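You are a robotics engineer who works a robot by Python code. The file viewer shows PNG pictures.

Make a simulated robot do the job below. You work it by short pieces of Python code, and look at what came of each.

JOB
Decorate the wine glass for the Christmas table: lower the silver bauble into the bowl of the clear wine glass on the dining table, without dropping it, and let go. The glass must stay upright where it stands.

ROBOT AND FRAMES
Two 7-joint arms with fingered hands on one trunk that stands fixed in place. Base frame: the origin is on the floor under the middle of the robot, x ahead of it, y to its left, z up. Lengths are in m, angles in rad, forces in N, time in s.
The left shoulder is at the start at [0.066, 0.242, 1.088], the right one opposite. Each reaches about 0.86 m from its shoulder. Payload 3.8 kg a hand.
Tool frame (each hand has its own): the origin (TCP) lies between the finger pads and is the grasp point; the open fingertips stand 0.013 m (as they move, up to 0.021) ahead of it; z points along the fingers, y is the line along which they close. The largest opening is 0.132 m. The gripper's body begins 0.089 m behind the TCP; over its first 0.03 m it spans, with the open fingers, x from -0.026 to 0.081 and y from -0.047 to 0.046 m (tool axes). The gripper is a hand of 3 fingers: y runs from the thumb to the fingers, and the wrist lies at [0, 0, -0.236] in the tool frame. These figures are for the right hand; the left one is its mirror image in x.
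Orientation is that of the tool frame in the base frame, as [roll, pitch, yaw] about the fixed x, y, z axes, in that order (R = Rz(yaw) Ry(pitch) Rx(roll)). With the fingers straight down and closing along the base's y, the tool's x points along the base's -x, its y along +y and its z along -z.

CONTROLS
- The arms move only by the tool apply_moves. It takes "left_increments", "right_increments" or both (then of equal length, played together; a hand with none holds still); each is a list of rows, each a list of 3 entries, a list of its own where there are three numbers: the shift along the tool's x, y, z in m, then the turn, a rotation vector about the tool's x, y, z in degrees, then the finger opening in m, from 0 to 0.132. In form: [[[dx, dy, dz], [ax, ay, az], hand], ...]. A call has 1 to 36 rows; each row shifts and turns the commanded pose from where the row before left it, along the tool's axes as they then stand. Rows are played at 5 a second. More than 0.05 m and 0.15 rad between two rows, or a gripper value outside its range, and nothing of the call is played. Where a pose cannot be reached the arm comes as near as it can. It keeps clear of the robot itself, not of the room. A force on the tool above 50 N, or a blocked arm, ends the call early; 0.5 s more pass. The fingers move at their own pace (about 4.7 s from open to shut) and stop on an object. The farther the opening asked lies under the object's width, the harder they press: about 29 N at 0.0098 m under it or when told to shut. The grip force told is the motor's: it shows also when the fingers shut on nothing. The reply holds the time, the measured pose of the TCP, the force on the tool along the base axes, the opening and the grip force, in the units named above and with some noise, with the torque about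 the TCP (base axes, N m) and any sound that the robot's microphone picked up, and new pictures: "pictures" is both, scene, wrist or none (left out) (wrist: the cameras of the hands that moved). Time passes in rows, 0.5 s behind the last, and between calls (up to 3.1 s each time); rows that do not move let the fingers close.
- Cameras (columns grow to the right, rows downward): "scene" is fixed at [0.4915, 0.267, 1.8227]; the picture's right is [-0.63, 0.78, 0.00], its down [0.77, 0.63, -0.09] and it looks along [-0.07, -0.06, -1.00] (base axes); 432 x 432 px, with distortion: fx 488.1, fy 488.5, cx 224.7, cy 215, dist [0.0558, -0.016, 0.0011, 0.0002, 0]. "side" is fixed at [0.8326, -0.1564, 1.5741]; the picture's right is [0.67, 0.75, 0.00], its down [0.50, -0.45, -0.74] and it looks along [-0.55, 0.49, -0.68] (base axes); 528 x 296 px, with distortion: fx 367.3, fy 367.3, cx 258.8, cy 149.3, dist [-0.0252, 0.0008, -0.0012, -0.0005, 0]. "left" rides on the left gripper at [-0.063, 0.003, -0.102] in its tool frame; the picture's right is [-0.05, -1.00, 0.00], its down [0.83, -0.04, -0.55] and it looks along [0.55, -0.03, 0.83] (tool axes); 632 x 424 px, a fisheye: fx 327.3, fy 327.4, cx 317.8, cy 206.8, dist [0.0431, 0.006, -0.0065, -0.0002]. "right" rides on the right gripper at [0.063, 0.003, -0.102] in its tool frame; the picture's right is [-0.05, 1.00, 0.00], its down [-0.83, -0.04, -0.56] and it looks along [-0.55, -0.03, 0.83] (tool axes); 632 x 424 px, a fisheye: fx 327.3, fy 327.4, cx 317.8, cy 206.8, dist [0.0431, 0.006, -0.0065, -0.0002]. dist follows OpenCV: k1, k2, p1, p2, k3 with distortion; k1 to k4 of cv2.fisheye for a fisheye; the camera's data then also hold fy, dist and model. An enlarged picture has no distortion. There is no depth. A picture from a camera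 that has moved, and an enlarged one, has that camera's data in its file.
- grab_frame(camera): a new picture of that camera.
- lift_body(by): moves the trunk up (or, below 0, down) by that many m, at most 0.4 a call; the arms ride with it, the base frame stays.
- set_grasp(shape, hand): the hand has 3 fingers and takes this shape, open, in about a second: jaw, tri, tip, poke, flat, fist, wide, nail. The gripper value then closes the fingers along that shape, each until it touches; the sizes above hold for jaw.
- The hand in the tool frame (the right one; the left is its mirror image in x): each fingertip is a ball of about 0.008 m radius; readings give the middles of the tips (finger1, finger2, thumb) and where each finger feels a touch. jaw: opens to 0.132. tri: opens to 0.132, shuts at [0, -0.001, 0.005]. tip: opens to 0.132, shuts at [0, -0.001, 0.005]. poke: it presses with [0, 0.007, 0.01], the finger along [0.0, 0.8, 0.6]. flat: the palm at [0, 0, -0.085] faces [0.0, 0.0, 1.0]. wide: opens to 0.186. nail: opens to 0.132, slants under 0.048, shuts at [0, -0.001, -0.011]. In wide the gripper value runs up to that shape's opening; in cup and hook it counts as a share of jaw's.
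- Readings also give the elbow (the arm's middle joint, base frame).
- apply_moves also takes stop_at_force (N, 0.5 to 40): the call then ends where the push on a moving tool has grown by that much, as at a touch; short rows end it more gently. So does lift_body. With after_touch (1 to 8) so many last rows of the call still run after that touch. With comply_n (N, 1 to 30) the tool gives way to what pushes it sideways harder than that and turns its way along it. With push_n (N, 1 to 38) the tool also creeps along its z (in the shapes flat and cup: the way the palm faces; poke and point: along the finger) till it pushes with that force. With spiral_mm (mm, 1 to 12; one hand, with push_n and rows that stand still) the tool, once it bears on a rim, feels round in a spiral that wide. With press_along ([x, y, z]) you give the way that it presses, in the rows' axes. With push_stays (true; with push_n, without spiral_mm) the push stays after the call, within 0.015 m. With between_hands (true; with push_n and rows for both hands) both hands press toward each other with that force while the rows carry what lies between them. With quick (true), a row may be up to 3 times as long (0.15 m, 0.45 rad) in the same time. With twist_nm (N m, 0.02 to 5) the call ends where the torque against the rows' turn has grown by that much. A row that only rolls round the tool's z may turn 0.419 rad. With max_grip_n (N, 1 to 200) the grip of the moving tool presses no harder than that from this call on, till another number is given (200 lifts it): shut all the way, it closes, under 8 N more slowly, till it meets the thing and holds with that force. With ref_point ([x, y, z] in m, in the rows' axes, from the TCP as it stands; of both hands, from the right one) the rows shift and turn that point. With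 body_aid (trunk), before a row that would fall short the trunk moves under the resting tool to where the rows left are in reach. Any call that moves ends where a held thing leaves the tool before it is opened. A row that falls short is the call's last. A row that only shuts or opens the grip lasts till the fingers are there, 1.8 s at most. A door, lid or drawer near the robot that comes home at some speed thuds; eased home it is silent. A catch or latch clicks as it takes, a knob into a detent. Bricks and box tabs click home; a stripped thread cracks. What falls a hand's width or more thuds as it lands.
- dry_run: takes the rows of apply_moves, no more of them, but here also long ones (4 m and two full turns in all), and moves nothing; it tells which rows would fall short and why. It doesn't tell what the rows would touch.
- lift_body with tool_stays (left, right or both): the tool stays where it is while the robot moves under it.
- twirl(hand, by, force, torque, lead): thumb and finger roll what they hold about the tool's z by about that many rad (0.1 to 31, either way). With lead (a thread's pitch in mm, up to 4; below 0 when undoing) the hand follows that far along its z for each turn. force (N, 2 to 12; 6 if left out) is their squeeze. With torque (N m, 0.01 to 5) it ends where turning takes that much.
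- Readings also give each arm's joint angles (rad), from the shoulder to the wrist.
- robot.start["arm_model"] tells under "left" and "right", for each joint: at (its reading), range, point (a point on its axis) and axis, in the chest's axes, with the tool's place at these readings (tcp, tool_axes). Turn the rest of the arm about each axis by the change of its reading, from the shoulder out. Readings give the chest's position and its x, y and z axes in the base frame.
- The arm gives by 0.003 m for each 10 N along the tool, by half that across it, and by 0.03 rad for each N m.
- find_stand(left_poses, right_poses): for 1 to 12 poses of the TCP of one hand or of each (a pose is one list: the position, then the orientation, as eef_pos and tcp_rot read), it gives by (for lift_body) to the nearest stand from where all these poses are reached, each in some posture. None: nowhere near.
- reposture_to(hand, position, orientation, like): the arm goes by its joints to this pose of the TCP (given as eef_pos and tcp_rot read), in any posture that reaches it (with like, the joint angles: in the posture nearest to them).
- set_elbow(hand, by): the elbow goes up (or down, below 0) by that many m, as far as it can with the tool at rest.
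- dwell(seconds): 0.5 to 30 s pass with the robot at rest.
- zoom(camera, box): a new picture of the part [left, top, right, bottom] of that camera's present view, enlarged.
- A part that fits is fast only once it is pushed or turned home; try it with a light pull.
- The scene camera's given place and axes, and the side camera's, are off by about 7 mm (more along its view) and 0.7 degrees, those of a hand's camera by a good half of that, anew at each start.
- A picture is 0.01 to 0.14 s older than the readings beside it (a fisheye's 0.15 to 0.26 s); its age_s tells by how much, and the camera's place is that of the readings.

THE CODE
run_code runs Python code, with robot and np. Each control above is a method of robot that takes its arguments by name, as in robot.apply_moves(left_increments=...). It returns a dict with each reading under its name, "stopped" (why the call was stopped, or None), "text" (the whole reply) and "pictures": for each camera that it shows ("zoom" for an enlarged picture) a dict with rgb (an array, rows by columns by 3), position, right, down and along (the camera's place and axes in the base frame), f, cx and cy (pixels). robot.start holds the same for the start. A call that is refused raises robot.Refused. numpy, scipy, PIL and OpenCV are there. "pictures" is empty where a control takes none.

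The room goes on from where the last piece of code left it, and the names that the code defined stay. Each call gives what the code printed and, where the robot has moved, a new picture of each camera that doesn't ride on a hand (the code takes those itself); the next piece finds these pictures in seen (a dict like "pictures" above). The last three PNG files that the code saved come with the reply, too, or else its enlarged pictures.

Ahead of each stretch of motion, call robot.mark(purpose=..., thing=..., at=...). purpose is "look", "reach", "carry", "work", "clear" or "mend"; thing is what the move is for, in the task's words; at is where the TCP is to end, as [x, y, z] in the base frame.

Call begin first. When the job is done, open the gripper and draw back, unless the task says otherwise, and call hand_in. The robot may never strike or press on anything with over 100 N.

Request:
begin()

```text
The code runs in /workdir/runs/start0.
clock: 0.0
left_eef_pos: [0.2997, 0.3217, 1.2279]
left_tcp_rot: [3.14, 0.0, -3.141]
left_force: [-0.8, 0.2, 0.3]
left_torque: [-0.03, 0.02, 0.01]
left_width: 0.1319
left_gripper_force: 0.0
left_shape: jaw
left_fingertips: [[-0.0116, 0.0733, 0.0053], [0.0118, 0.0739, 0.0057], [0.0003, -0.0748, 0.0045]]
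left_joint angles: [0.679, 2.34, 0.468, 1.721, -0.627, 2.002, -0.904]
left_elbow: [0.0824, 0.4698, 1.3179]
right_eef_pos: [0.3005, 0.053, 1.1978]
right_tcp_rot: [-3.141, -0.001, -3.141]
right_force: [-0.3, 0.2, -0.2]
right_torque: [0.02, 0.01, 0.0]
right_width: 0.1319
right_gripper_force: 0.1
right_shape: jaw
right_fingertips: [[0.012, 0.0746, 0.0046], [-0.0117, 0.0739, 0.0047], [-0.0001, -0.0747, 0.0041]]
right_joint angles: [2.585, 0.6, -1.009, 1.573, 2.236, -1.922, 0.211]
right_elbow: [0.3323, -0.2194, 1.3123]
trunk travel left (down, up): [-0.397, 0.084]
chest position: [0.0344, -0.0003, 1.097]
chest axes: [[0.9121, 0.0004, -0.4101], [-0.0004, 1.0, 0.0], [0.4101, 0.0002, 0.9121]]
at 0 s; pictures: scene, side
```

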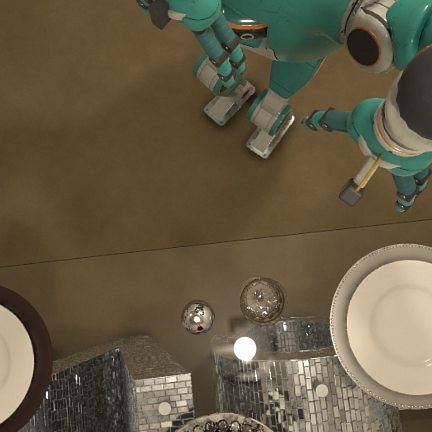

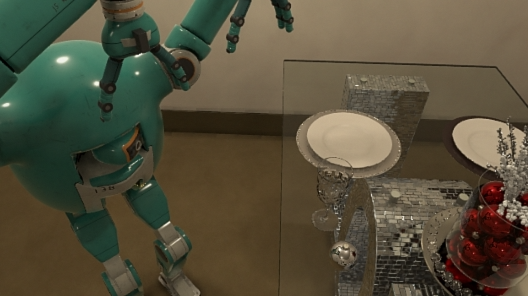

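```python
from PIL import Image
print(robot.start.keys())
for k,v in robot.start['pictures'].items():
    print(k,{a:b for a,b in v.items() if a!='rgb'})
print(robot.start['arm_model'])
z1=robot.zoom(camera='scene',box=[170,255,300,385])
z2=robot.zoom(camera='side',box=[275,145,405,275])
for z in (z1,z2):
    print(z['text'])
    print({a:(b if a!='rgb' else b.shape) for a,b in z['pictures']['zoom'].items()})
```

```text
dict_keys(['stopped', 'text', 'clock', 'left_eef_pos', 'left_tcp_rot', 'left_force', 'left_torque', 'left_width', 'left_gripper_force', 'left_shape', 'left_fingertips', 'left_joint angles', 'left_elbow', 'right_eef_pos', 'right_tcp_rot', 'right_force', 'right_torque', 'right_width', 'right_gripper_force', 'right_shape', 'right_fingertips', 'right_joint angles', 'right_elbow', 'trunk travel left (down, up)', 'chest position', 'chest axes', 'pictures', 'arm_model'])
scene {'position': array([0.4915, 0.267 , 1.8227]), 'right': array([-0.6318,  0.7752,  0.    ]), 'down': array([ 0.7719,  0.6291, -0.0921]), 'along': array([-0.0714, -0.0582, -0.9958]), 'f': 488.1, 'cx': 224.7, 'cy': 215.0, 'fy': 488.5, 'dist': array([ 0.0558, -0.016 ,  0.0011,  0.0002,  0.    ]), 'model': 'radial', 'age_s': 0.032}
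right {'position': array([0.2362, 0.0573, 1.2998]), 'right': array([5.090e-02, 9.987e-01, 4.000e-04]), 'down': array([ 0.8318, -0.0426,  0.5535]), 'along': array([ 0.5527, -0.0277, -0.8329]), 'f': 327.3, 'cx': 317.8, 'cy': 206.8, 'fy': 327.4, 'dist': array([ 0.0431,  0.006 , -0.0065, -0.0002]), 'model': 'fisheye', 'age_s': 0.204}
left {'position': array([0.3622, 0.3263, 1.3305]), 'right': array([ 5.390e-02, -9.985e-01, -9.000e-04]), 'down': array([-0.831 , -0.0454,  0.5544]), 'along': array([-0.5536, -0.0292, -0.8323]), 'f': 327.3, 'cx': 317.8, 'cy': 206.8, 'fy': 327.4, 'dist': array([ 0.0431,  0.006 , -0.0065, -0.0002]), 'model': 'fisheye', 'age_s': 0.187}
side {'position': array([ 0.8326, -0.1564,  1.5741]), 'right': array([0.667 , 0.7451, 0.    ]), 'down': array([ 0.5038, -0.451 , -0.7368]), 'along': array([-0.5489,  0.4914, -0.6762]), 'f': 367.3, 'cx': 258.8, 'cy': 149.3, 'fy': 367.3, 'dist': array([-0.0252,  0.0008, -0.0012, -0.0005,  0.    ]), 'model': 'radial', 'age_s': 0.027}
{'left': {'at': [0.67876, 2.34118, 0.4681, 1.72159, -0.62605, 2.00207, -0.90356], 'range': [[-1.15192, 2.96706], [-0.40143, 2.56563], [-2.56563, 2.56563], [0.03491, 2.51327], [-2.86234, 2.86234], [-2.00713, 2.00713], [-3.00197, 3.00197]], 'point': [[0.02, 0.1739, 0.0], [0.0328, 0.2416, 0.0043], [0.0053, 0.3138, 0.0624], [-0.0459, 0.4691, 0.2208], [-0.0065, 0.4355, 0.3061], [0.0906, 0.3221, 0.4426], [0.1132, 0.322, 0.3925]], 'axis': [[0.0, -0.9553, -0.2955], [0.7784, -0.1855, 0.5997], [0.2846, -0.7473, -0.6005], [0.8506, 0.4857, -0.2014], [-0.4799, 0.5606, -0.6749], [0.5633, 0.7866, 0.2528], [-0.4104, 0.0008, 0.9119]], 'slides': [False, False, False, False, False, False, False], 'tcp': [0.1876, 0.3219, 0.2271], 'tool_axes': [[-0.9119, -0.0017, -0.4104], [-0.0012, 1.0, -0.0014], [0.4104, -0.0008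, -0.9119]]}, 'right': {'at': [2.58483, 0.60092, -1.00863, 1.57219, 2.23612, -1.92143, 0.21118], 'range': [[-1.15192, 2.96706], [-0.40143, 2.56563], [-2.56563, 2.56563], [0.03491, 2.51327], [-2.86234, 2.86234], [-2.00713, 2.00713], [-3.00197, 3.00197]], 'point': [[0.02, -0.1739, 0.0], [0.0308, -0.2318, 0.036], [0.0796, -0.236, 0.1194], [0.184, -0.2186, 0.3209], [0.1684, -0.1325, 0.3686], [0.1035, 0.0534, 0.4156], [0.126, 0.0534, 0.3655]], 'axis': [[0.0, -0.9553, 0.2955], [0.849, -0.1562, -0.5048], [0.5047, -0.0435, 0.8622], [-0.8018, -0.3939, 0.4494], [-0.3207, 0.9182, 0.2325], [0.8916, 0.2099, 0.4012], [0.4103, 0.0002, -0.912]], 'slides': [False, False, False, False, False, False, False], 'tcp': [0.2005, 0.0534, 0.2001], 'tool_axes': [[-0.912, -0.0003, -0.4103], [-0.0004, 1.0, 0.0001], [0.4103, 0.0002, -0.912]]}}
3.33 times; it has an f, cx and cy of its own
{'position': array([0.4915, 0.267 , 1.8227]), 'right': array([-0.6318,  0.7752,  0.    ]), 'down': array([ 0.7719,  0.6291, -0.0921]), 'along': array([-0.0714, -0.0582, -0.9958]), 'f': 1624.2, 'cx': 181.8, 'cy': -131.0, 'age_s': 0.032, 'rgb': (432, 432, 3)}
2.26 times; it has an f, cx and cy of its own
{'position': array([ 0.8326, -0.1564,  1.5741]), 'right': array([0.667 , 0.7451, 0.    ]), 'down': array([ 0.5038, -0.451 , -0.7368]), 'along': array([-0.5489,  0.4914, -0.6762]), 'f': 829.3, 'cx': 79.2, 'cy': 9.6, 'age_s': 0.027, 'rgb': (296, 528, 3)}
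at 0 s; pictures: 002_zoom.png, 003_zoom.png
```

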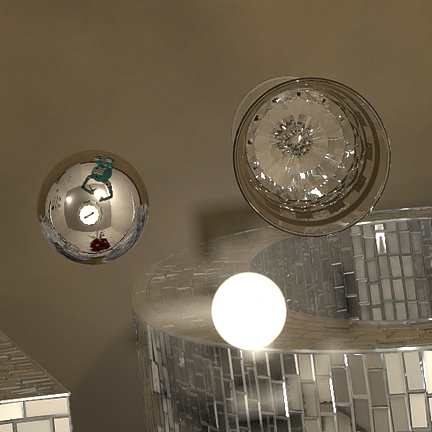

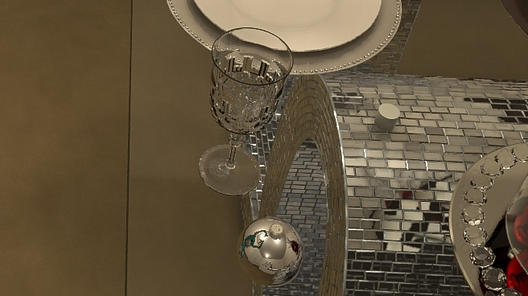

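```python
import cv2
def sv(p,name,s=2):
    im=Image.fromarray(p['rgb'].astype(np.uint8)); im=im.resize((im.width*s,im.height*s),Image.LANCZOS); im.save(name)
Z={}
Z['sg']=robot.zoom(camera='scene',box=[226,263,298,335])['pictures']['zoom']
Z['sb']=robot.zoom(camera='scene',box=[162,281,234,353])['pictures']['zoom']
Z['dg']=robot.zoom(camera='side',box=[258,152,408,236])['pictures']['zoom']
Z['db']=robot.zoom(camera='side',box=[299,229,387,278])['pictures']['zoom']
Z['dr']=robot.zoom(camera='side',box=[291,155,379,204])['pictures']['zoom']
Z['df']=robot.zoom(camera='side',box=[285,190,373,239])['pictures']['zoom']
for k,p in Z.items():
    print(k,p['f'],p['cx'],p['cy'],p['rgb'].shape)
    sv(p,k+'.png')
```

```text
sg 2933.6 -8.0 -286.8 (432, 432, 3)
sb 2937.0 376.1 -394.9 (432, 432, 3)
dg 1284.3 2.6 -9.5 (296, 528, 3)
db 2179.8 -239.2 -474.3 (296, 528, 3)
dr 2190.1 -192.1 -32.9 (296, 528, 3)
df 2188.0 -156.1 -242.2 (296, 528, 3)
at 0 s; pictures: db.png, dr.png, df.png
```

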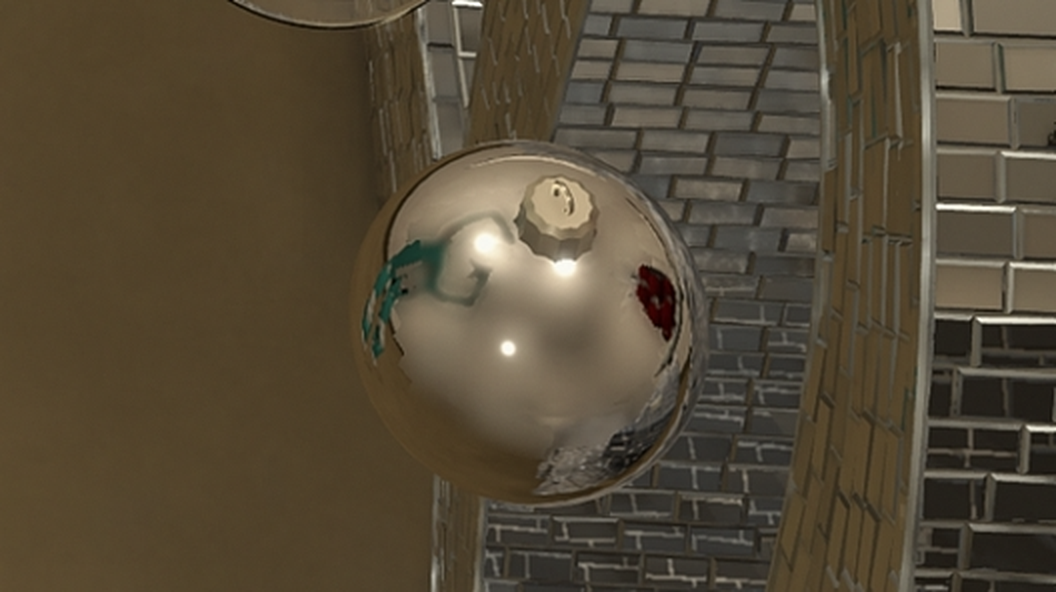

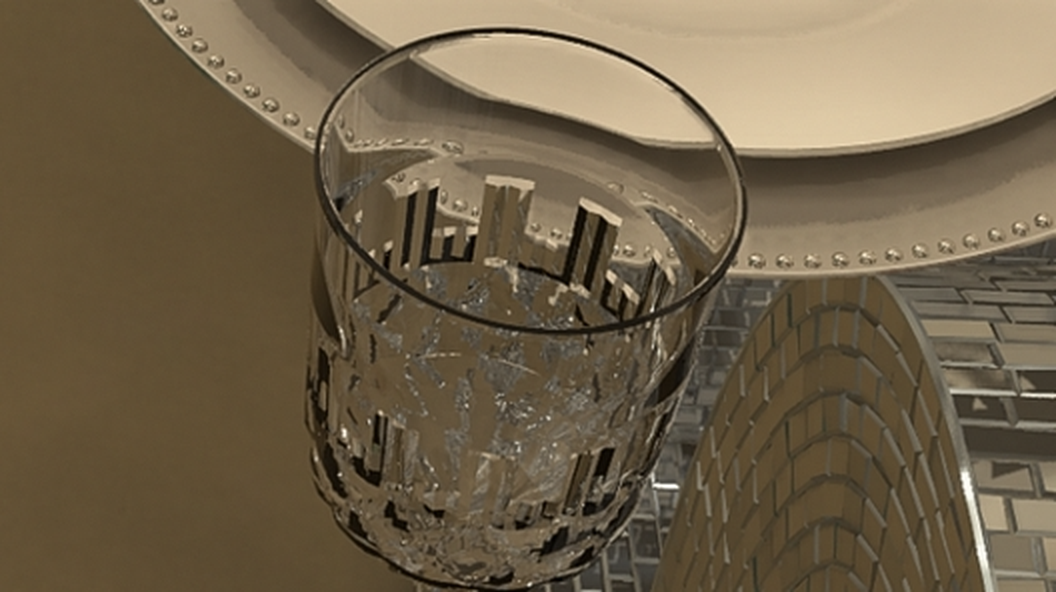

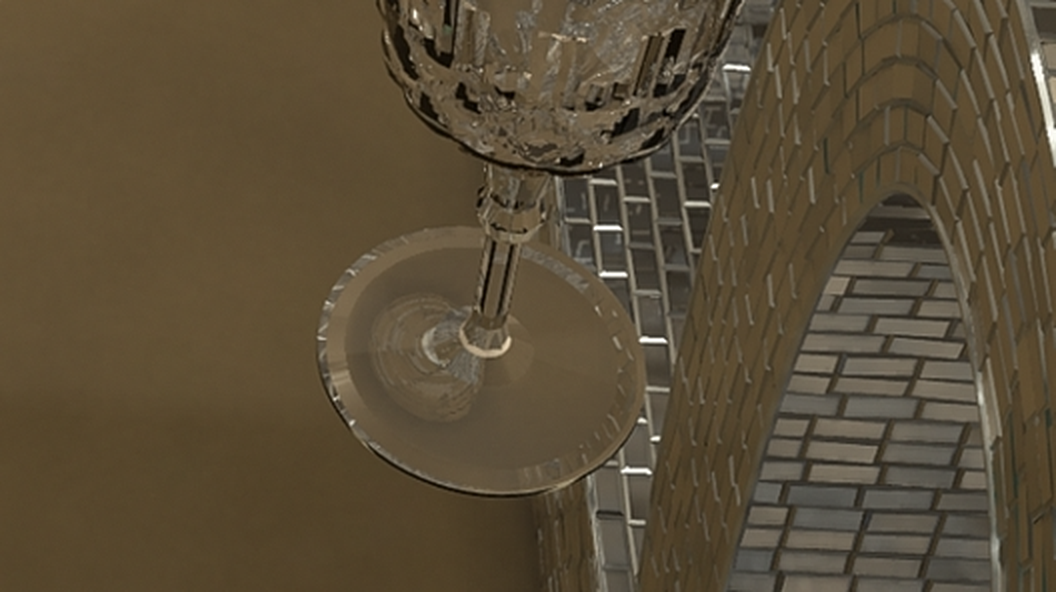

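View /workdir/runs/start0/sg.png

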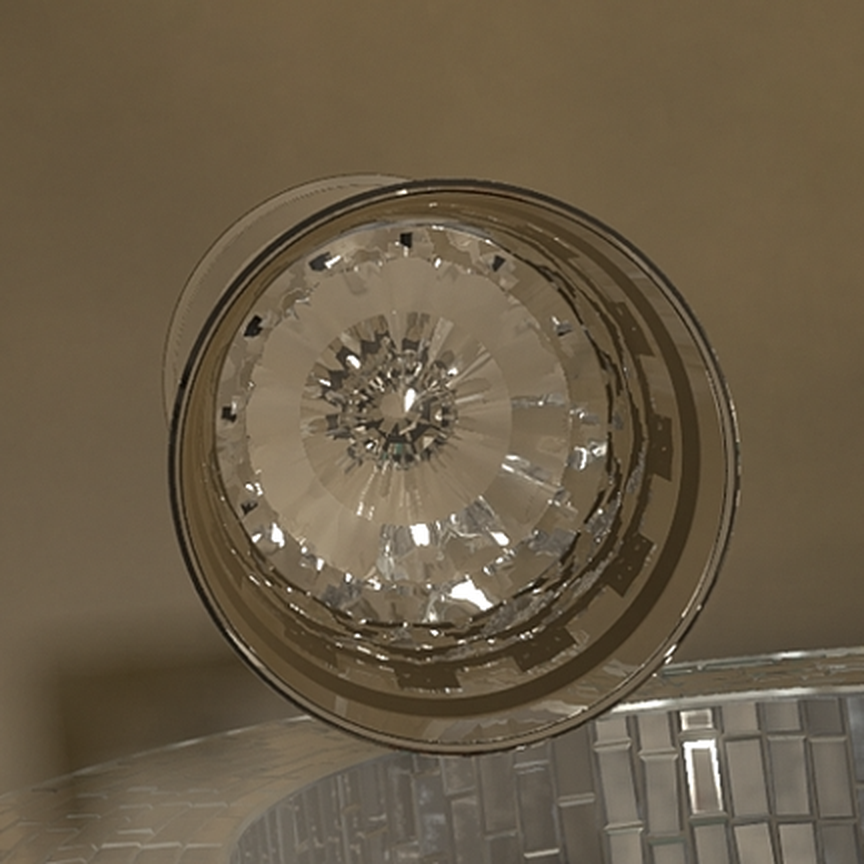

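View /workdir/runs/start0/sb.png

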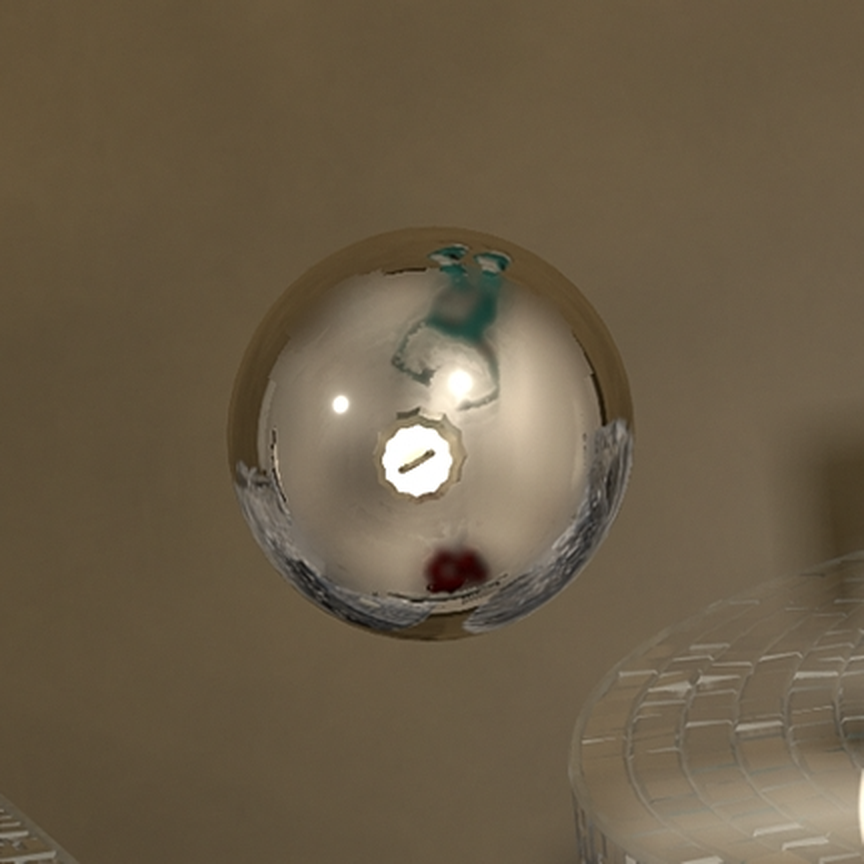

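View /workdir/runs/start0/dg.png

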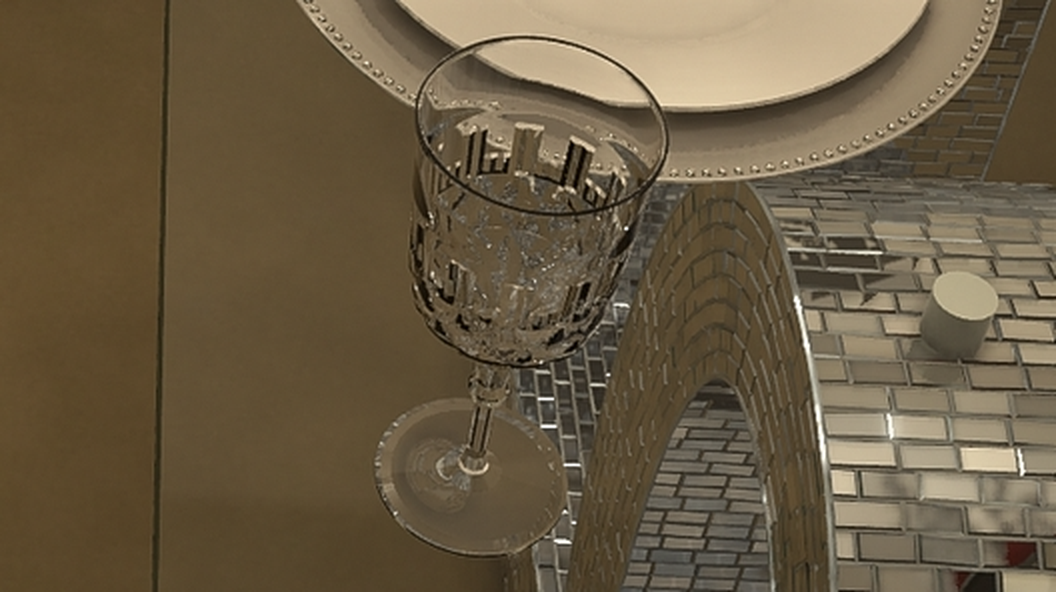

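```python
from scipy.optimize import least_squares
from scipy.spatial.transform import Rotation as Rot
def ray(p,u,v,s=2):
    u=(u+0.5)/s-0.5; v=(v+0.5)/s-0.5
    d=p['along']+p['right']*(u-p['cx'])/p['f']+p['down']*(v-p['cy'])/p.get('fy',p['f'])
    return np.array(p['position']),d/np.linalg.norm(d)
def proj(p,X,s=2):
    d=np.atleast_2d(X)-p['position']
    z=d@p['along']
    u=p['cx']+p['f']*(d@p['right'])/z; v=p['cy']+p.get('fy',p['f'])*(d@p['down'])/z
    return np.stack([(u+.5)*s-.5,(v+.5)*s-.5],1)
def tri(rays):
    A=np.zeros((3,3));b=np.zeros(3)
    for o,d in rays:
        M=np.eye(3)-np.outer(d,d);A+=M;b+=M@o
    X=np.linalg.solve(A,b)
    return X,[ (np.eye(3)-np.outer(d,d))@(o-X) for o,d in rays]
np.set_printoptions(precision=4,suppress=True)
B,e=tri([ray(Z['sb'],431,433),ray(Z['db'],530,323)]);print('ball',B,e)
print('r',204/2/2937*np.linalg.norm(B-Z['sb']['position']), 180/2/2179.8*((B-Z['db']['position'])@Z['db']['along']), 204/2/2937*((B-Z['sb']['position'])@Z['sb']['along']))
print('cap',tri([ray(Z['sb'],417,461),ray(Z['db'],559,203)]))
G,e=tri([ray(Z['sg'],454,468),ray(Z['dr'],531,180)]);print('rim',G,e)
print('r',286/2/2933.6*((G-Z['sg']['position'])@Z['sg']['along']), 217/2/2190*((G-Z['dr']['position'])@Z['dr']['along']))
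F,e=tri([ray(Z['sg'],366,380),ray(Z['df'],482,361)]);print('foot',F,e)
print('r',165/2/2188*((F-Z['dr']['position'])@Z['dr']['along']))
```

```text
ball [0.6175 0.2989 0.8088] [array([-0.0023, -0.0016, -0.0003]), array([0.0023, 0.0016, 0.0003])]
r 0.03550060065015638 0.03547727852914157 0.034687492180547334
cap (array([0.617 , 0.2985, 0.8508]), [array([-0.002 , -0.0014, -0.0003]), array([0.002 , 0.0014, 0.0003])])
rim [0.5072 0.3668 0.9675] [array([-0.003 , -0.0022, -0.0003]), array([0.003 , 0.0022, 0.0003])]
r 0.04117484557974871 0.04190815159905865
foot [0.5077 0.3668 0.7768] [array([-0.0029, -0.0021, -0.0002]), array([0.0029, 0.0021, 0.0002])]
r 0.036745267982184526
at 0 s; pictures: none, as the robot has not moved
```

```python
def onz(p,u,v,z,s=2):
    o,d=ray(p,u,v,s); return o+d*(z-o[2])/d[2]
Gd=G+e[1]
print(Gd, onz(Z['dr'],531,180,0.9675), onz(Z['df'],482,361,0.7768))
rimpts=[(315,160),(330,105),(400,47),(500,27),(600,44),(690,100),(748,200),(722,275),(650,320),(560,335),(460,318),(380,276),(330,220)]
def fitcirc(P):
    f=lambda q:np.hypot(P[:,0]-q[0],P[:,1]-q[1])-q[2]
    r=least_squares(f,[P[:,0].mean(),P[:,1].mean(),0.04]);return r.x,np.abs(r.fun).max()
c,_=fitcirc(np.array([onz(Z['dr'],u,v,0.9675) for u,v in rimpts]));print(c,_)
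footpts=[(318,350),(345,272),(400,238),(460,226),(590,272),(646,375),(610,460),(510,497),(420,478),(345,420)]
print(fitcirc(np.array([onz(Z['df'],u,v,0.7768) for u,v in footpts])))
sil=[('dr',312,250),('dr',308,330),('dr',305,400),('dr',308,470),('dr',330,525),('dr',380,565),('dr',440,587),('dr',715,310),('dr',693,370),('dr',668,440),('dr',645,490),('dr',615,545),('dr',570,580),('df',560,175)]
rs=[ray(Z[k],u,v) for k,u,v in sil]
for z in np.arange(0.965,0.85,-0.005):
    ds=[np.linalg.norm((o+d*(z-o[2])/d[2])[:2]-c[:2]) for o,d in rs]
    print(round(z,3),round(min(ds[:7]),4),round(min(ds[7:]),4))
a=robot.zoom(camera='side',box=[40,0,270,130])['pictures']['zoom'];sv(a,'h1.png')
r=robot.grab_frame(camera='right')['pictures']['right'];sv(r,'r0.png',2)
l=robot.grab_frame(camera='left')['pictures']['left'];sv(l,'l0.png',2)
```

```text
[0.5101 0.3689 0.9677] [0.5101 0.3693 0.9675] [0.5105 0.3691 0.7768]
[0.5093 0.3698 0.0413] 0.0006989999456692569
(array([0.5099, 0.3697, 0.0365]), np.float64(0.00038024423105093713))
0.965 0.047 0.0445
0.96 0.0444 0.0426
0.955 0.0422 0.0411
0.95 0.0406 0.0401
0.945 0.0394 0.0397
0.94 0.0388 0.04
0.935 0.0388 0.0393
0.93 0.0394 0.0386
0.925 0.0384 0.0385
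0.92 0.0374 0.0389
0.915 0.037 0.0382
0.91 0.0373 0.0373
0.905 0.037 0.037
0.9 0.036 0.0365
0.895 0.0355 0.0355
0.89 0.0355 0.035
0.885 0.0345 0.0345
0.88 0.0319 0.032
0.875 0.0277 0.028
0.87 0.0234 0.024
0.865 0.0192 0.0202
0.86 0.015 0.0165
0.855 0.0108 0.0131
at 0 s; pictures: h1.png, r0.png, l0.png
```

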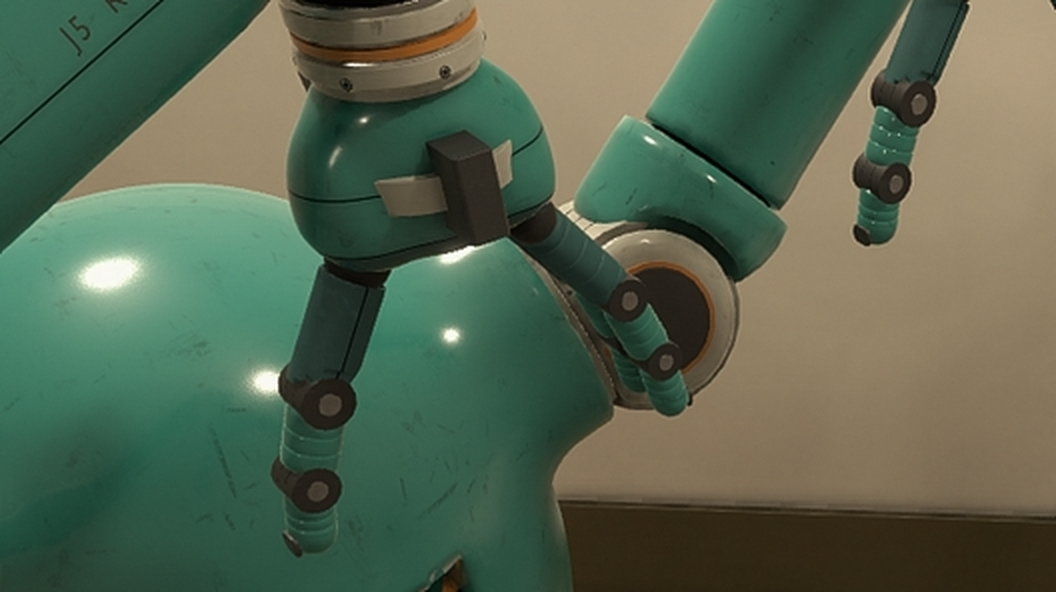

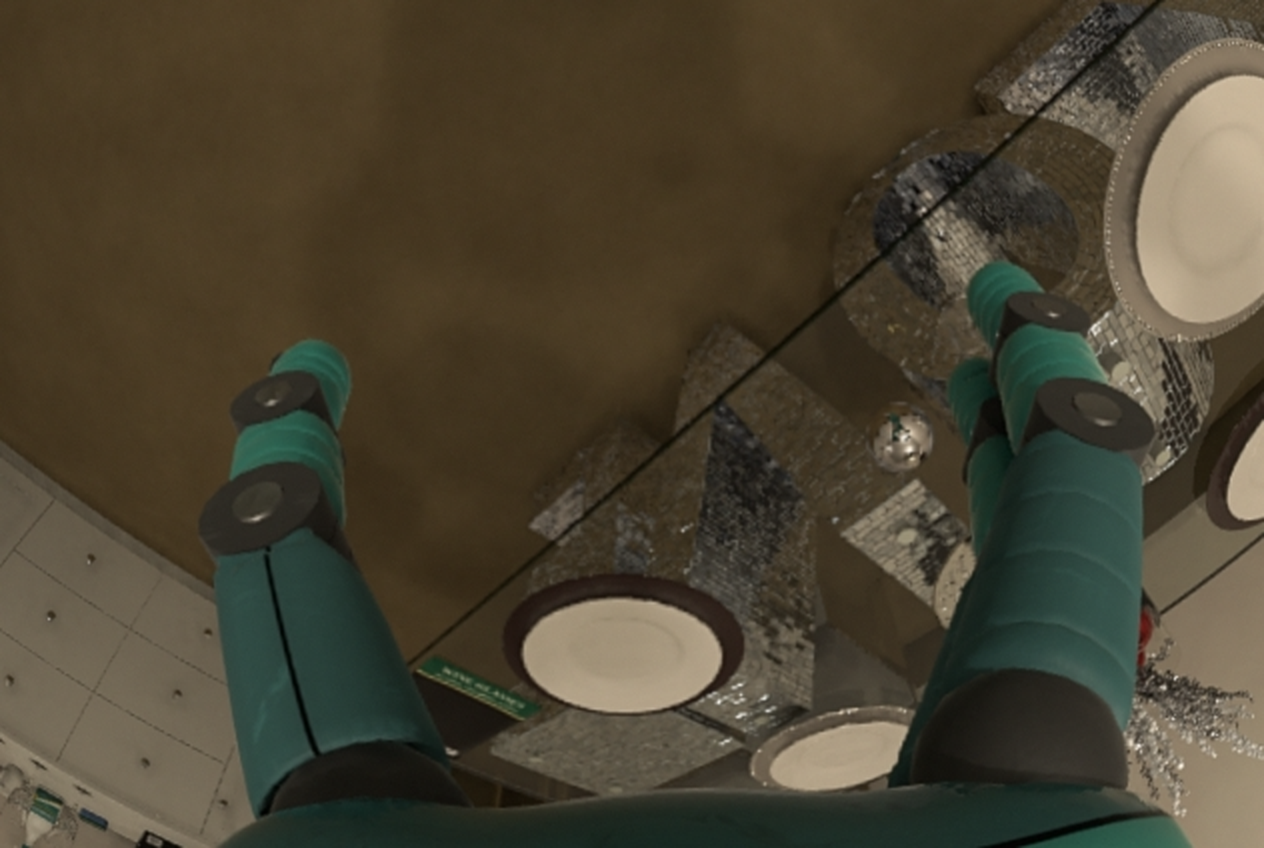

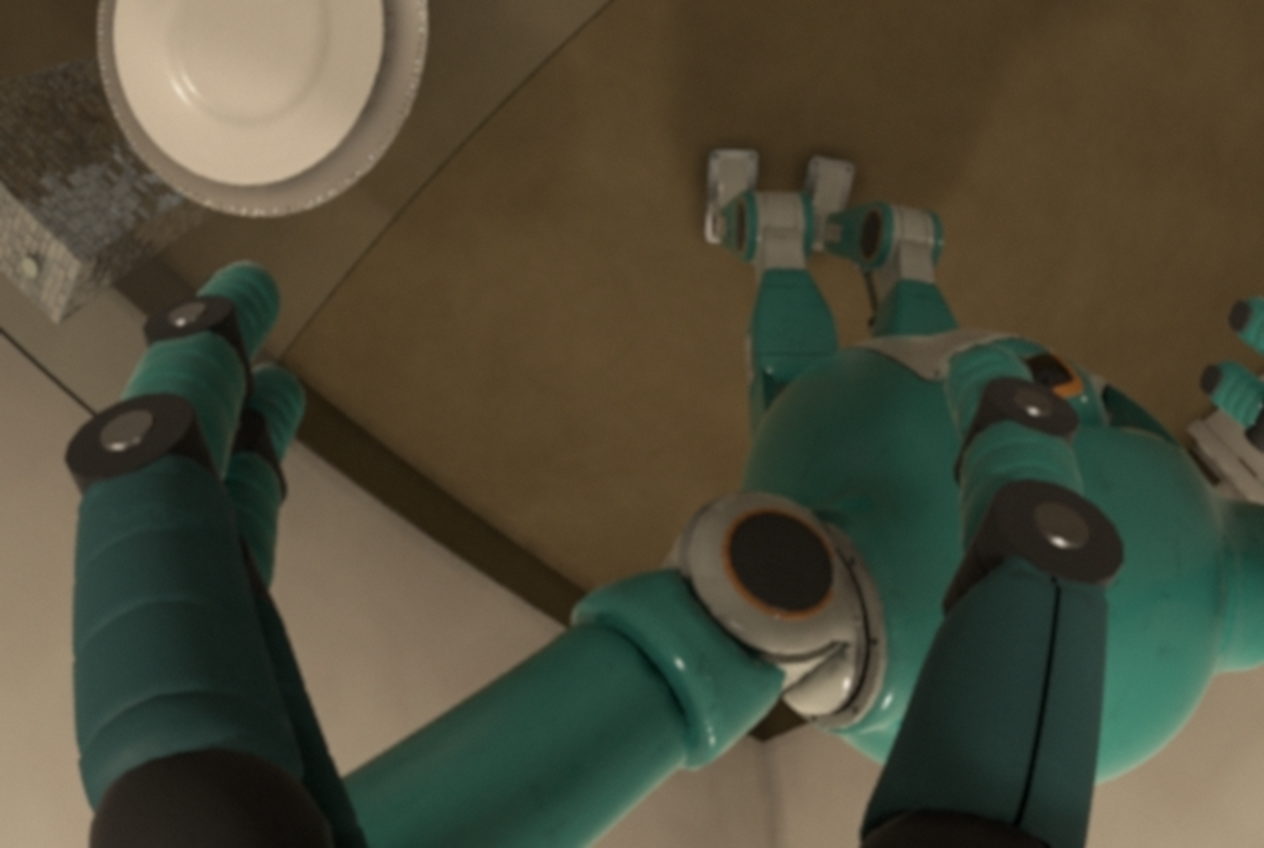

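```python
a=robot.zoom(camera='right',box=[185,310,295,384])['pictures']['zoom'];sv(a,'sign.png',1)
Z['dc']=robot.zoom(camera='side',box=[324,232,368,257])['pictures']['zoom'];sv(Z['dc'],'dc.png')
a=robot.zoom(camera='side',box=[290,100,528,296])['pictures']['zoom'];sv(a,'cen.png',2)
print(onz(robot.start['pictures']['side'],478,278,0.79,1), onz(robot.start['pictures']['side'],505,205,1.05,1))
def Rof(rpy): return Rot.from_euler('xyz',rpy)
def down(yaw_deg): return Rot.from_euler('z',yaw_deg,degrees=True)*Rot.from_matrix(np.diag([-1.,1,-1]))
def rows_from(p0,R0,poses):
    rows=[];p=np.array(p0,float);R=R0
    for q,Rq,w in poses:
        rows.append([list(map(float,R.inv().apply(np.array(q)-p))),list(map(float,(R.inv()*Rq).as_rotvec(degrees=True))),float(w)])
        p=np.array(q);R=Rq
    return rows
p0=np.array(robot.start['left_eef_pos']);R0=Rof(robot.start['left_tcp_rot'])
for yaw in (-60,-30,0,30,60,90):
    R=down(yaw)
    rows=rows_from(p0,R0,[([0.617,0.299,0.93],R,0.04),([0.617,0.299,0.853],R,0.04),([0.617,0.299,1.07],R,0.04),([0.508,0.367,1.07],R,0.04),([0.508,0.367,0.94],R,0.04)])
    print(yaw,robot.dry_run(left_increments=rows)['text'])
```

```text
[0.8542 0.4965 0.79  ] [0.8157 0.4572 1.05  ]
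-60 left hand would fall short: row 1, 2, 3, 4 (row 1: joint 2 at its end (1 is at the shoulder); short by 0.07 m and 0.175 rad; another posture of the arm reaches the last pose; with body_aid the robot looks for a place from which the rows are in reach)
left fingertips at the last pose, as now bent (base frame): [[0.577, 0.393, 0.935], [0.565, 0.414, 0.935], [0.442, 0.329, 0.936]]
-30 left hand would fall short: row 1, 2, 3, 4 (row 1: joint 2 at its end (1 is at the shoulder); short by 0.07 m and 0.087 rad; another posture of the arm reaches the last pose; with body_aid the robot looks for a place from which the rows are in reach)
left fingertips at the last pose, as now bent (base frame): [[0.555, 0.425, 0.935], [0.534, 0.437, 0.935], [0.47, 0.302, 0.936]]
0 left hand would fall short: row 1, 2, 3, 4 (row 1: joint 2 at its end (1 is at the shoulder); short by 0.07 m and 0.0 rad; another posture of the arm reaches the last pose; with body_aid the robot looks for a place from which the rows are in reach)
left fingertips at the last pose, as now bent (base frame): [[0.519, 0.441, 0.935], [0.495, 0.441, 0.935], [0.507, 0.292, 0.936]]
30 left hand would fall short: row 1, 2, 3, 4 (row 1: joint 2 at its end (1 is at the shoulder); short by 0.07 m and 0.07 rad; another posture of the arm reaches the last pose; with body_aid the robot looks for a place from which the rows are in reach)
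left fingertips at the last pose, as now bent (base frame): [[0.48, 0.437, 0.935], [0.46, 0.425, 0.935], [0.545, 0.302, 0.936]]
60 left hand would fall short: row 1, 2, 3, 4 (row 1: joint 2 at its end (1 is at the shoulder); short by 0.07 m and 0.175 rad; another posture of the arm reaches the last pose; with body_aid the robot looks for a place from which the rows are in reach)
left fingertips at the last pose, as now bent (base frame): [[0.449, 0.414, 0.935], [0.437, 0.393, 0.935], [0.572, 0.329, 0.936]]
90 left hand would fall short: row 1, 2, 3, 4 (row 1: joint 2 at its end (1 is at the shoulder); short by 0.069 m and 0.244 rad; another posture of the arm reaches the last pose; with body_aid the robot looks for a place from which the rows are in reach)
left fingertips at the last pose, as now bent (base frame): [[0.433, 0.379, 0.935], [0.433, 0.355, 0.935], [0.582, 0.367, 0.936]]
at 0 s; pictures: scene, side, sign.png, dc.png, cen.png
```

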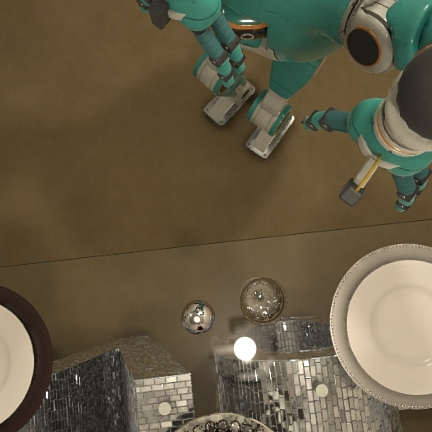

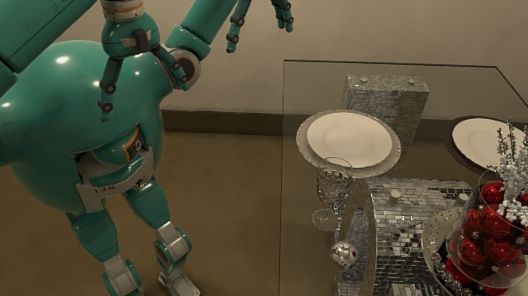

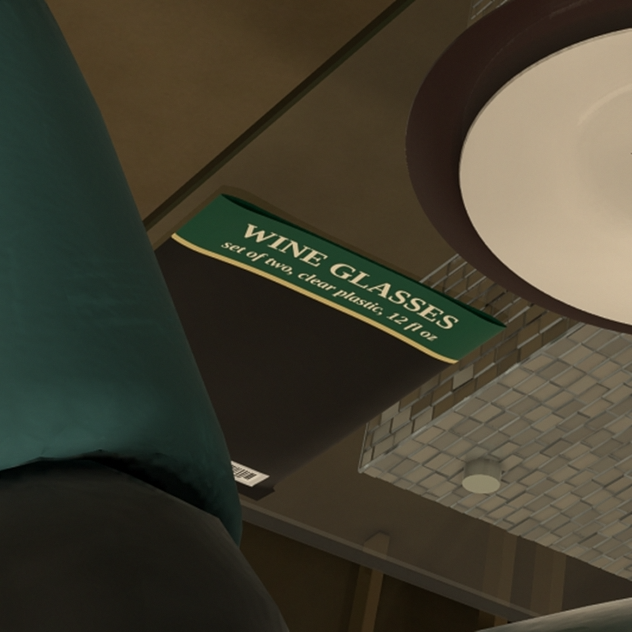

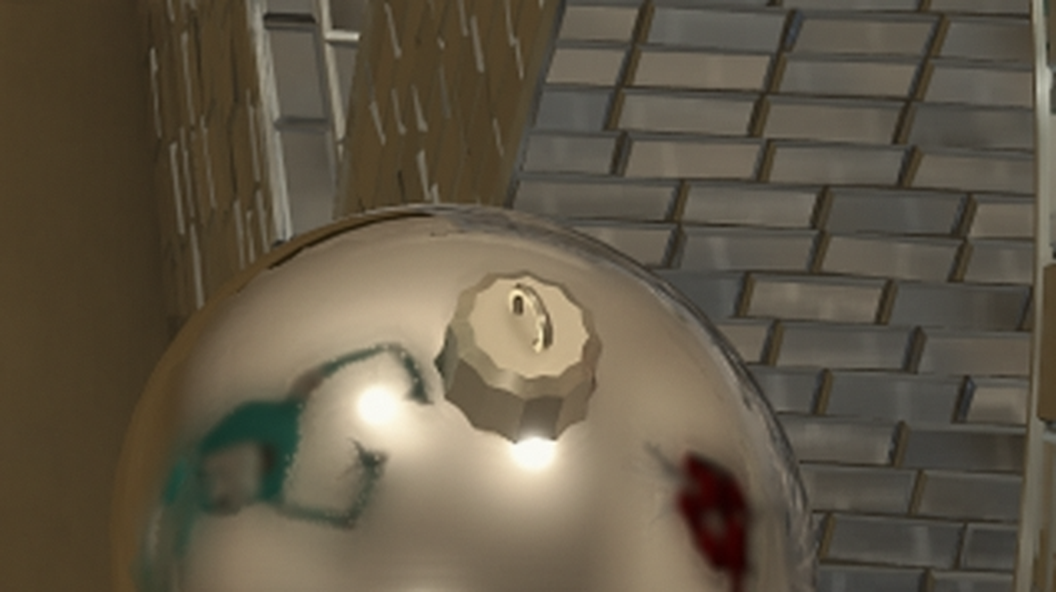

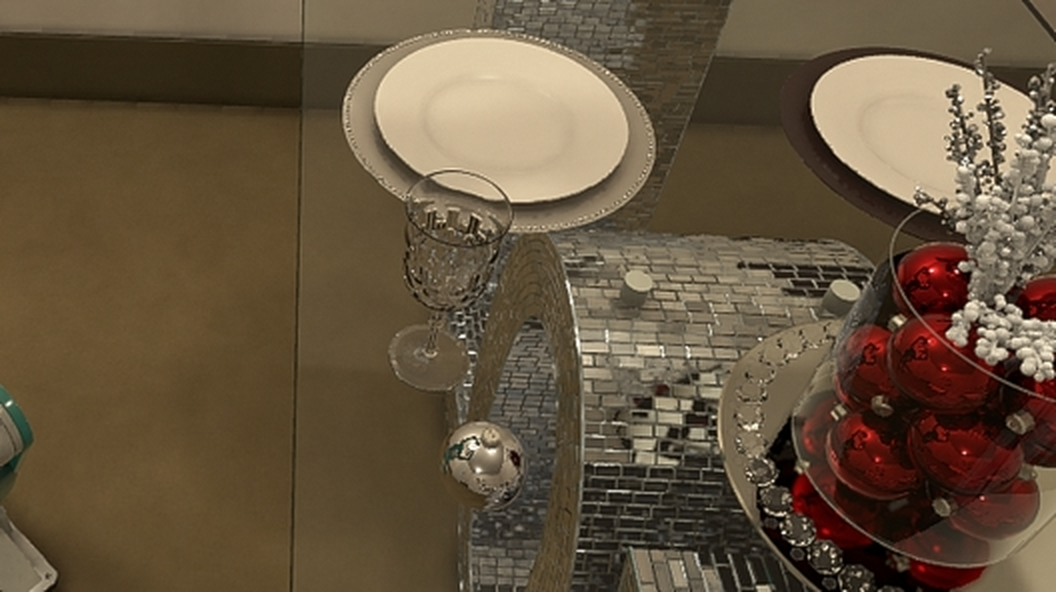

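```python
M=robot.start['arm_model']['left']
q0=np.array(M['at']);rng=np.array(M['range']);PT=np.array(M['point']);AX=np.array(M['axis']);AX/=np.linalg.norm(AX,axis=1)[:,None]
Cp=np.array(robot.start['chest position']);CR=np.array(robot.start['chest axes']).T
def fk(q,dz=0,allp=False):
    R=np.eye(3);t=np.zeros(3);pts=[]
    for i in range(7):
        pts.append(R@PT[i]+t)
        Ri=Rot.from_rotvec(AX[i]*(q[i]-q0[i])).as_matrix()
        ti=PT[i]-Ri@PT[i]
        t=R@ti+t;R=R@Ri
    p=Cp+[0,0,dz]+CR@(R@np.array(M['tcp'])+t);Rt=CR@R@np.array(M['tool_axes']).T
    if allp: return p,Rt,Cp+[0,0,dz]+np.array(pts)@CR.T
    return p,Rt
print(fk(q0,allp=True))
def ik(p,R,qi,dz=0,w=1e-3):
    def f(q):
        a,b=fk(q,dz)
        return np.r_[a-p,0.2*Rot.from_matrix(R.as_matrix().T@b).as_rotvec(),w*(q-qi)]
    r=least_squares(f,np.clip(qi,rng[:,0]+.021,rng[:,1]-.021),bounds=(rng[:,0]+.02,rng[:,1]-.02))
    return r.x,np.linalg.norm(r.fun[:6])
rs_=np.random.RandomState(0)
sol=[]
for i in range(60):
    qi=rs_.uniform(rng[:,0],rng[:,1]) if i else q0
    q,e_=ik(np.array([0.617,0.299,0.9]),down(0),qi)
    if e_<1e-3: sol.append(q)
sol.sort(key=lambda q:np.linalg.norm(q-q0))
for q in sol: print(q.round(2),fk(q,allp=True)[2][3],round(np.linalg.norm(q-q0),2))
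print(robot.find_stand(left_poses=[[0.617,0.299,0.853,np.pi,0,np.pi],[0.617,0.299,1.07,np.pi,0,np.pi],[0.508,0.367,1.07,np.pi,0,np.pi],[0.508,0.367,0.94,np.pi,0,np.pi]])['text'])
```

```text
(array([0.2985, 0.3217, 1.2272]), array([[-1.    , -0.0021,  0.0004],
       [-0.0021,  1.    , -0.0008],
       [-0.0004, -0.0008, -1.    ]]), array([[0.0526, 0.1736, 1.0888],
       [0.066 , 0.2413, 1.0875],
       [0.0647, 0.3135, 1.1517],
       [0.0829, 0.4688, 1.3172],
       [0.1538, 0.4353, 1.3789],
       [0.2984, 0.3219, 1.4635],
       [0.2985, 0.3218, 1.4086]]))
[ 1.65  1.05 -0.9   1.22 -1.71  1.76 -1.06] [0.3474 0.4178 1.0848] 2.45
[ 1.49  0.87 -0.46  1.21 -2.06  1.99 -1.13] [0.3541 0.3927 1.0287] 2.46
[ 1.49  0.87 -0.46  1.21 -2.06  1.99 -1.13] [0.3541 0.3927 1.0287] 2.46
[ 1.49  0.87 -0.46  1.21 -2.06  1.99 -1.13] [0.3541 0.3926 1.0287] 2.46
[ 1.49  0.87 -0.46  1.21 -2.06  1.99 -1.13] [0.3541 0.3926 1.0287] 2.46
[ 1.49  0.87 -0.46  1.21 -2.06  1.99 -1.13] [0.3541 0.3926 1.0287] 2.46
[ 1.87  1.13 -1.33  1.23 -1.45  1.56 -1.05] [0.3438 0.4207 1.1363] 2.7
[ 1.95  1.14 -1.48  1.23 -1.37  1.49 -1.06] [0.3431 0.418  1.1533] 2.82
[ 2.    1.14 -1.57  1.23 -1.32  1.46 -1.07] [0.3428 0.4156 1.1632] 2.9
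[ 2.04  1.14 -1.65  1.23 -1.28  1.42 -1.08] [0.3427 0.4131 1.1713] 2.97
[ 2.2   1.11 -1.94  1.23 -1.1   1.3  -1.13] [0.3428 0.399  1.2018] 3.26
[ 2.25  1.09 -2.05  1.22 -1.04  1.26 -1.15] [0.3431 0.3923 1.2121] 3.37
[ 2.35  1.04 -2.26  1.22 -0.88  1.18 -1.22] [0.3442 0.3754 1.2324] 3.61
[ 2.47  0.94 -2.55  1.21 -0.62  1.08 -1.34] [0.347  0.3443 1.2568] 3.95
[ 1.92 -0.03  1.42  1.23  1.88  1.86 -2.3 ] [0.3834 0.1287 1.0594] 4.06
[ 1.79  0.    1.19  1.23  2.07  1.99 -2.24] [0.3831 0.1466 1.029 ] 4.07
[ 1.79  0.    1.2   1.23  2.07  1.99 -2.24] [0.3831 0.1466 1.029 ] 4.07
[ 1.79  0.    1.19  1.23  2.07  1.99 -2.24] [0.3831 0.1466 1.0289] 4.07
[ 1.95 -0.03  1.49  1.23 -1.32 -1.82  0.83] [0.3833 0.1247 1.0696] 5.16
[ 2.06 -0.03  1.69  1.23 -1.48 -1.71  0.81] [0.3826 0.1172 1.0987] 5.17
[ 2.13 -0.02  1.82  1.23 -1.58 -1.63  0.81] [0.3818 0.1152 1.1196] 5.17
[ 1.79  0.    1.19  1.23 -1.07 -1.99  0.9 ] [0.3831 0.1468 1.0289] 5.18
[ 1.79  0.    1.19  1.23 -1.07 -1.99  0.9 ] [0.3831 0.1468 1.0289] 5.18
[ 1.79  0.    1.19  1.23 -1.07 -1.99  0.9 ] [0.3831 0.1468 1.0289] 5.18
[ 1.79  0.    1.19  1.23 -1.07 -1.99  0.9 ] [0.3831 0.1468 1.0289] 5.18
[ 1.49  0.87 -0.46  1.21  1.08 -1.99  2.01] [0.3542 0.3924 1.0286] 5.59
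[ 1.49  0.87 -0.46  1.21  1.08 -1.99  2.01] [0.3542 0.3924 1.0286] 5.59
[ 1.49  0.87 -0.46  1.21  1.08 -1.99  2.01] [0.3542 0.3925 1.0286] 5.59
[ 1.49  0.87 -0.46  1.21  1.08 -1.99  2.01] [0.3542 0.3925 1.0287] 5.59
[ 1.49  0.87 -0.46  1.21  1.08 -1.99  2.01] [0.3542 0.3925 1.0286] 5.59
[ 1.49  0.87 -0.46  1.21  1.08 -1.99  2.01] [0.3542 0.3925 1.0287] 5.59
[ 1.49  0.87 -0.46  1.21  1.08 -1.99  2.01] [0.3542 0.3925 1.0287] 5.59
[ 1.49  0.87 -0.46  1.21  1.08 -1.99  2.01] [0.3542 0.3924 1.0287] 5.59
[ 1.57  0.98 -0.72  1.22  1.3  -1.85  2.06] [0.3498 0.4105 1.0616] 5.63
[ 1.62  1.03 -0.84  1.22  1.39 -1.79  2.08] [0.3482 0.4157 1.0772] 5.65
[ 1.67  1.06 -0.95  1.22  1.46 -1.73  2.09] [0.3469 0.4189 1.0911] 5.67
[ 2.33  1.05 -2.21  1.22  2.22 -1.2   1.94] [0.344  0.3797 1.2276] 6.18
[ 2.47  0.93 -2.55  1.21  2.52 -1.08  1.8 ] [0.3471 0.3443 1.2567] 6.42
[ 2.47  0.93 -2.55  1.21  2.52 -1.08  1.8 ] [0.3471 0.3443 1.2567] 6.42
by: None
at 0 s; pictures: scene, side
```

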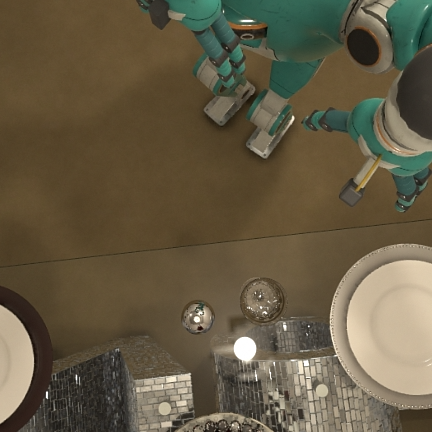

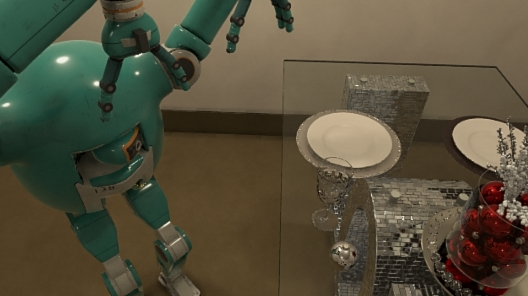

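```python
P=[[0.617,0.299,0.853],[0.617,0.299,0.95],[0.617,0.299,1.02],[0.617,0.299,1.07],[0.59,0.316,1.04],[0.56,0.335,1.07],[0.508,0.367,1.07],[0.508,0.367,1.0],[0.508,0.367,0.94]]
q=np.array([1.87,1.13,-1.33,1.23,-1.45,1.56,-1.05])
for p in P:
    q,e_=ik(np.array(p),down(0),q)
    print(p,robot.find_stand(left_poses=[p+[np.pi,0,np.pi]])['text'],q.round(2),round(e_,4),fk(q,allp=True)[2][3])
print()
# follow straight line with min-norm IK
q=q0.copy()
for s in np.linspace(0,1,16):
    p=p0+(np.array([0.6,0.29,1.05])-p0)*s
    q,e_=ik(p,down(0),q);print(p,q.round(2),round(e_,4),fk(q,allp=True)[2][3])
print()
qt,_=ik(np.array([0.617,0.299,0.95]),down(0),np.array([1.87,1.13,-1.33,1.23,-1.45,1.56,-1.05]))
for s in np.linspace(0,1,11):
    p,R=fk(q0+(qt-q0)*s);print(p,R[:,2])
```

```text
[0.617, 0.299, 0.853] by: -0.1 [ 1.8   1.11 -1.35  1.23 -1.48  1.47 -1.05] 0.0 [0.3453 0.4211 1.1157]
[0.617, 0.299, 0.95] by: 0.0 [ 1.95  1.13 -1.32  1.19 -1.43  1.65 -1.07] 0.0 [0.3434 0.4164 1.1577]
[0.617, 0.299, 1.02] by: 0.0 [ 2.07  1.11 -1.3   1.1  -1.41  1.79 -1.11] 0.0 [0.345  0.4028 1.1876]
[0.617, 0.299, 1.07] by: None [ 2.17  1.08 -1.3   0.98 -1.41  1.88 -1.15] 0.0 [0.3476 0.3862 1.2101]
[0.59, 0.316, 1.04] by: 0.0 [ 2.09  1.22 -1.29  1.22 -1.38  1.82 -1.07] 0.0 [0.3242 0.4277 1.1968]
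[0.56, 0.335, 1.07] by: 0.0 [ 2.12  1.31 -1.26  1.31 -1.34  1.88 -1.06] 0.0 [0.3012 0.4485 1.2083]
[0.508, 0.367, 1.07] by: 0.0 [ 2.1   1.51 -1.24  1.52 -1.29  1.88 -1.02] 0.0 [0.2532 0.4888 1.2079]
[0.508, 0.367, 1.0] by: 0.0 [ 1.97  1.55 -1.29  1.64 -1.31  1.71 -1.  ] 0.0 [0.2447 0.5008 1.189 ]
[0.508, 0.367, 0.94] by: 0.0 [ 1.87  1.55 -1.33  1.7  -1.35  1.56 -0.99] 0.0 [0.2432 0.5061 1.1732]

[0.2997 0.3217 1.2279] [ 0.7   2.37  0.43  1.72 -0.62  1.99 -0.93] 0.0 [0.0788 0.4644 1.3218]
[0.3197 0.3196 1.216 ] [ 0.63  2.38  0.43  1.71 -0.63  1.93 -0.96] 0.0 [0.0874 0.4592 1.3259]
[0.3397 0.3175 1.2042] [ 0.55  2.4   0.43  1.7  -0.65  1.87 -1.  ] 0.0 [0.097  0.453  1.3301]
[0.3598 0.3154 1.1923] [ 0.48  2.43  0.44  1.68 -0.66  1.81 -1.03] 0.0 [0.1077 0.4458 1.3343]
[0.3798 0.3132 1.1805] [ 0.4   2.46  0.45  1.65 -0.66  1.76 -1.06] 0.0 [0.1195 0.4378 1.3381]
[0.3998 0.3111 1.1686] [ 0.32  2.49  0.46  1.62 -0.67  1.71 -1.09] 0.0 [0.1325 0.4291 1.3411]
[0.4198 0.309  1.1567] [ 0.24  2.52  0.47  1.58 -0.66  1.66 -1.12] 0.0 [0.1466 0.4198 1.343 ]
[0.4398 0.3069 1.1449] [ 0.15  2.54  0.5   1.53 -0.67  1.63 -1.14] 0.0 [0.1628 0.4125 1.3415]
[0.4599 0.3048 1.133 ] [ 0.03  2.54  0.59  1.48 -0.7   1.61 -1.14] 0.0 [0.1822 0.4101 1.3338]
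[0.4799 0.3027 1.1212] [-0.09  2.55  0.7   1.42 -0.75  1.62 -1.14] 0.0 [0.2024 0.4088 1.3226]
[0.4999 0.3006 1.1093] [-0.24  2.55  0.85  1.35 -0.82  1.63 -1.13] 0.0 [0.2236 0.4084 1.3071]
[0.5199 0.2985 1.0974] [-0.43  2.55  1.07  1.27 -0.93  1.68 -1.11] 0.0 [0.2465 0.4093 1.2849]
[0.5399 0.2963 1.0856] [-0.77  2.55  1.56  1.2  -1.19  1.81 -1.05] 0.0018 [0.2756 0.4162 1.2392]
[0.56   0.2942 1.0737] [-0.8   2.55  1.57  1.19 -1.21  1.75 -1.06] 0.0118 [0.2782 0.4176 1.2328]
[0.58   0.2921 1.0619] [-0.83  2.55  1.57  1.19 -1.23  1.68 -1.08] 0.0222 [0.2803 0.419  1.227 ]
[0.6  0.29 1.05] [-0.86  2.55  1.57  1.19 -1.24  1.61 -1.09] 0.0328 [0.2822 0.4204 1.2213]

[0.2985 0.3217 1.2272] [ 0.0004 -0.0008 -1.    ]
[0.3257 0.3624 1.2144] [ 0.0566 -0.1249 -0.9906]
[0.3554 0.3962 1.1908] [ 0.0937 -0.228  -0.9692]
[0.3884 0.4191 1.1582] [ 0.1088 -0.3079 -0.9452]
[0.424  0.4286 1.1199] [ 0.1023 -0.3625 -0.9264]
[0.4608 0.4242 1.0794] [ 0.0779 -0.389  -0.918 ]
[0.4969 0.4078 1.0402] [ 0.042  -0.3839 -0.9225]
[0.5306 0.3826 1.0053] [ 0.0041 -0.3434 -0.9392]
[0.5614 0.3533 0.9772] [-0.0237 -0.265  -0.964 ]
[0.5897 0.3242 0.9579] [-0.0289 -0.1489 -0.9885]
[0.617 0.299 0.95 ] [ 0. -0. -1.]
at 0 s; pictures: scene, side
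```

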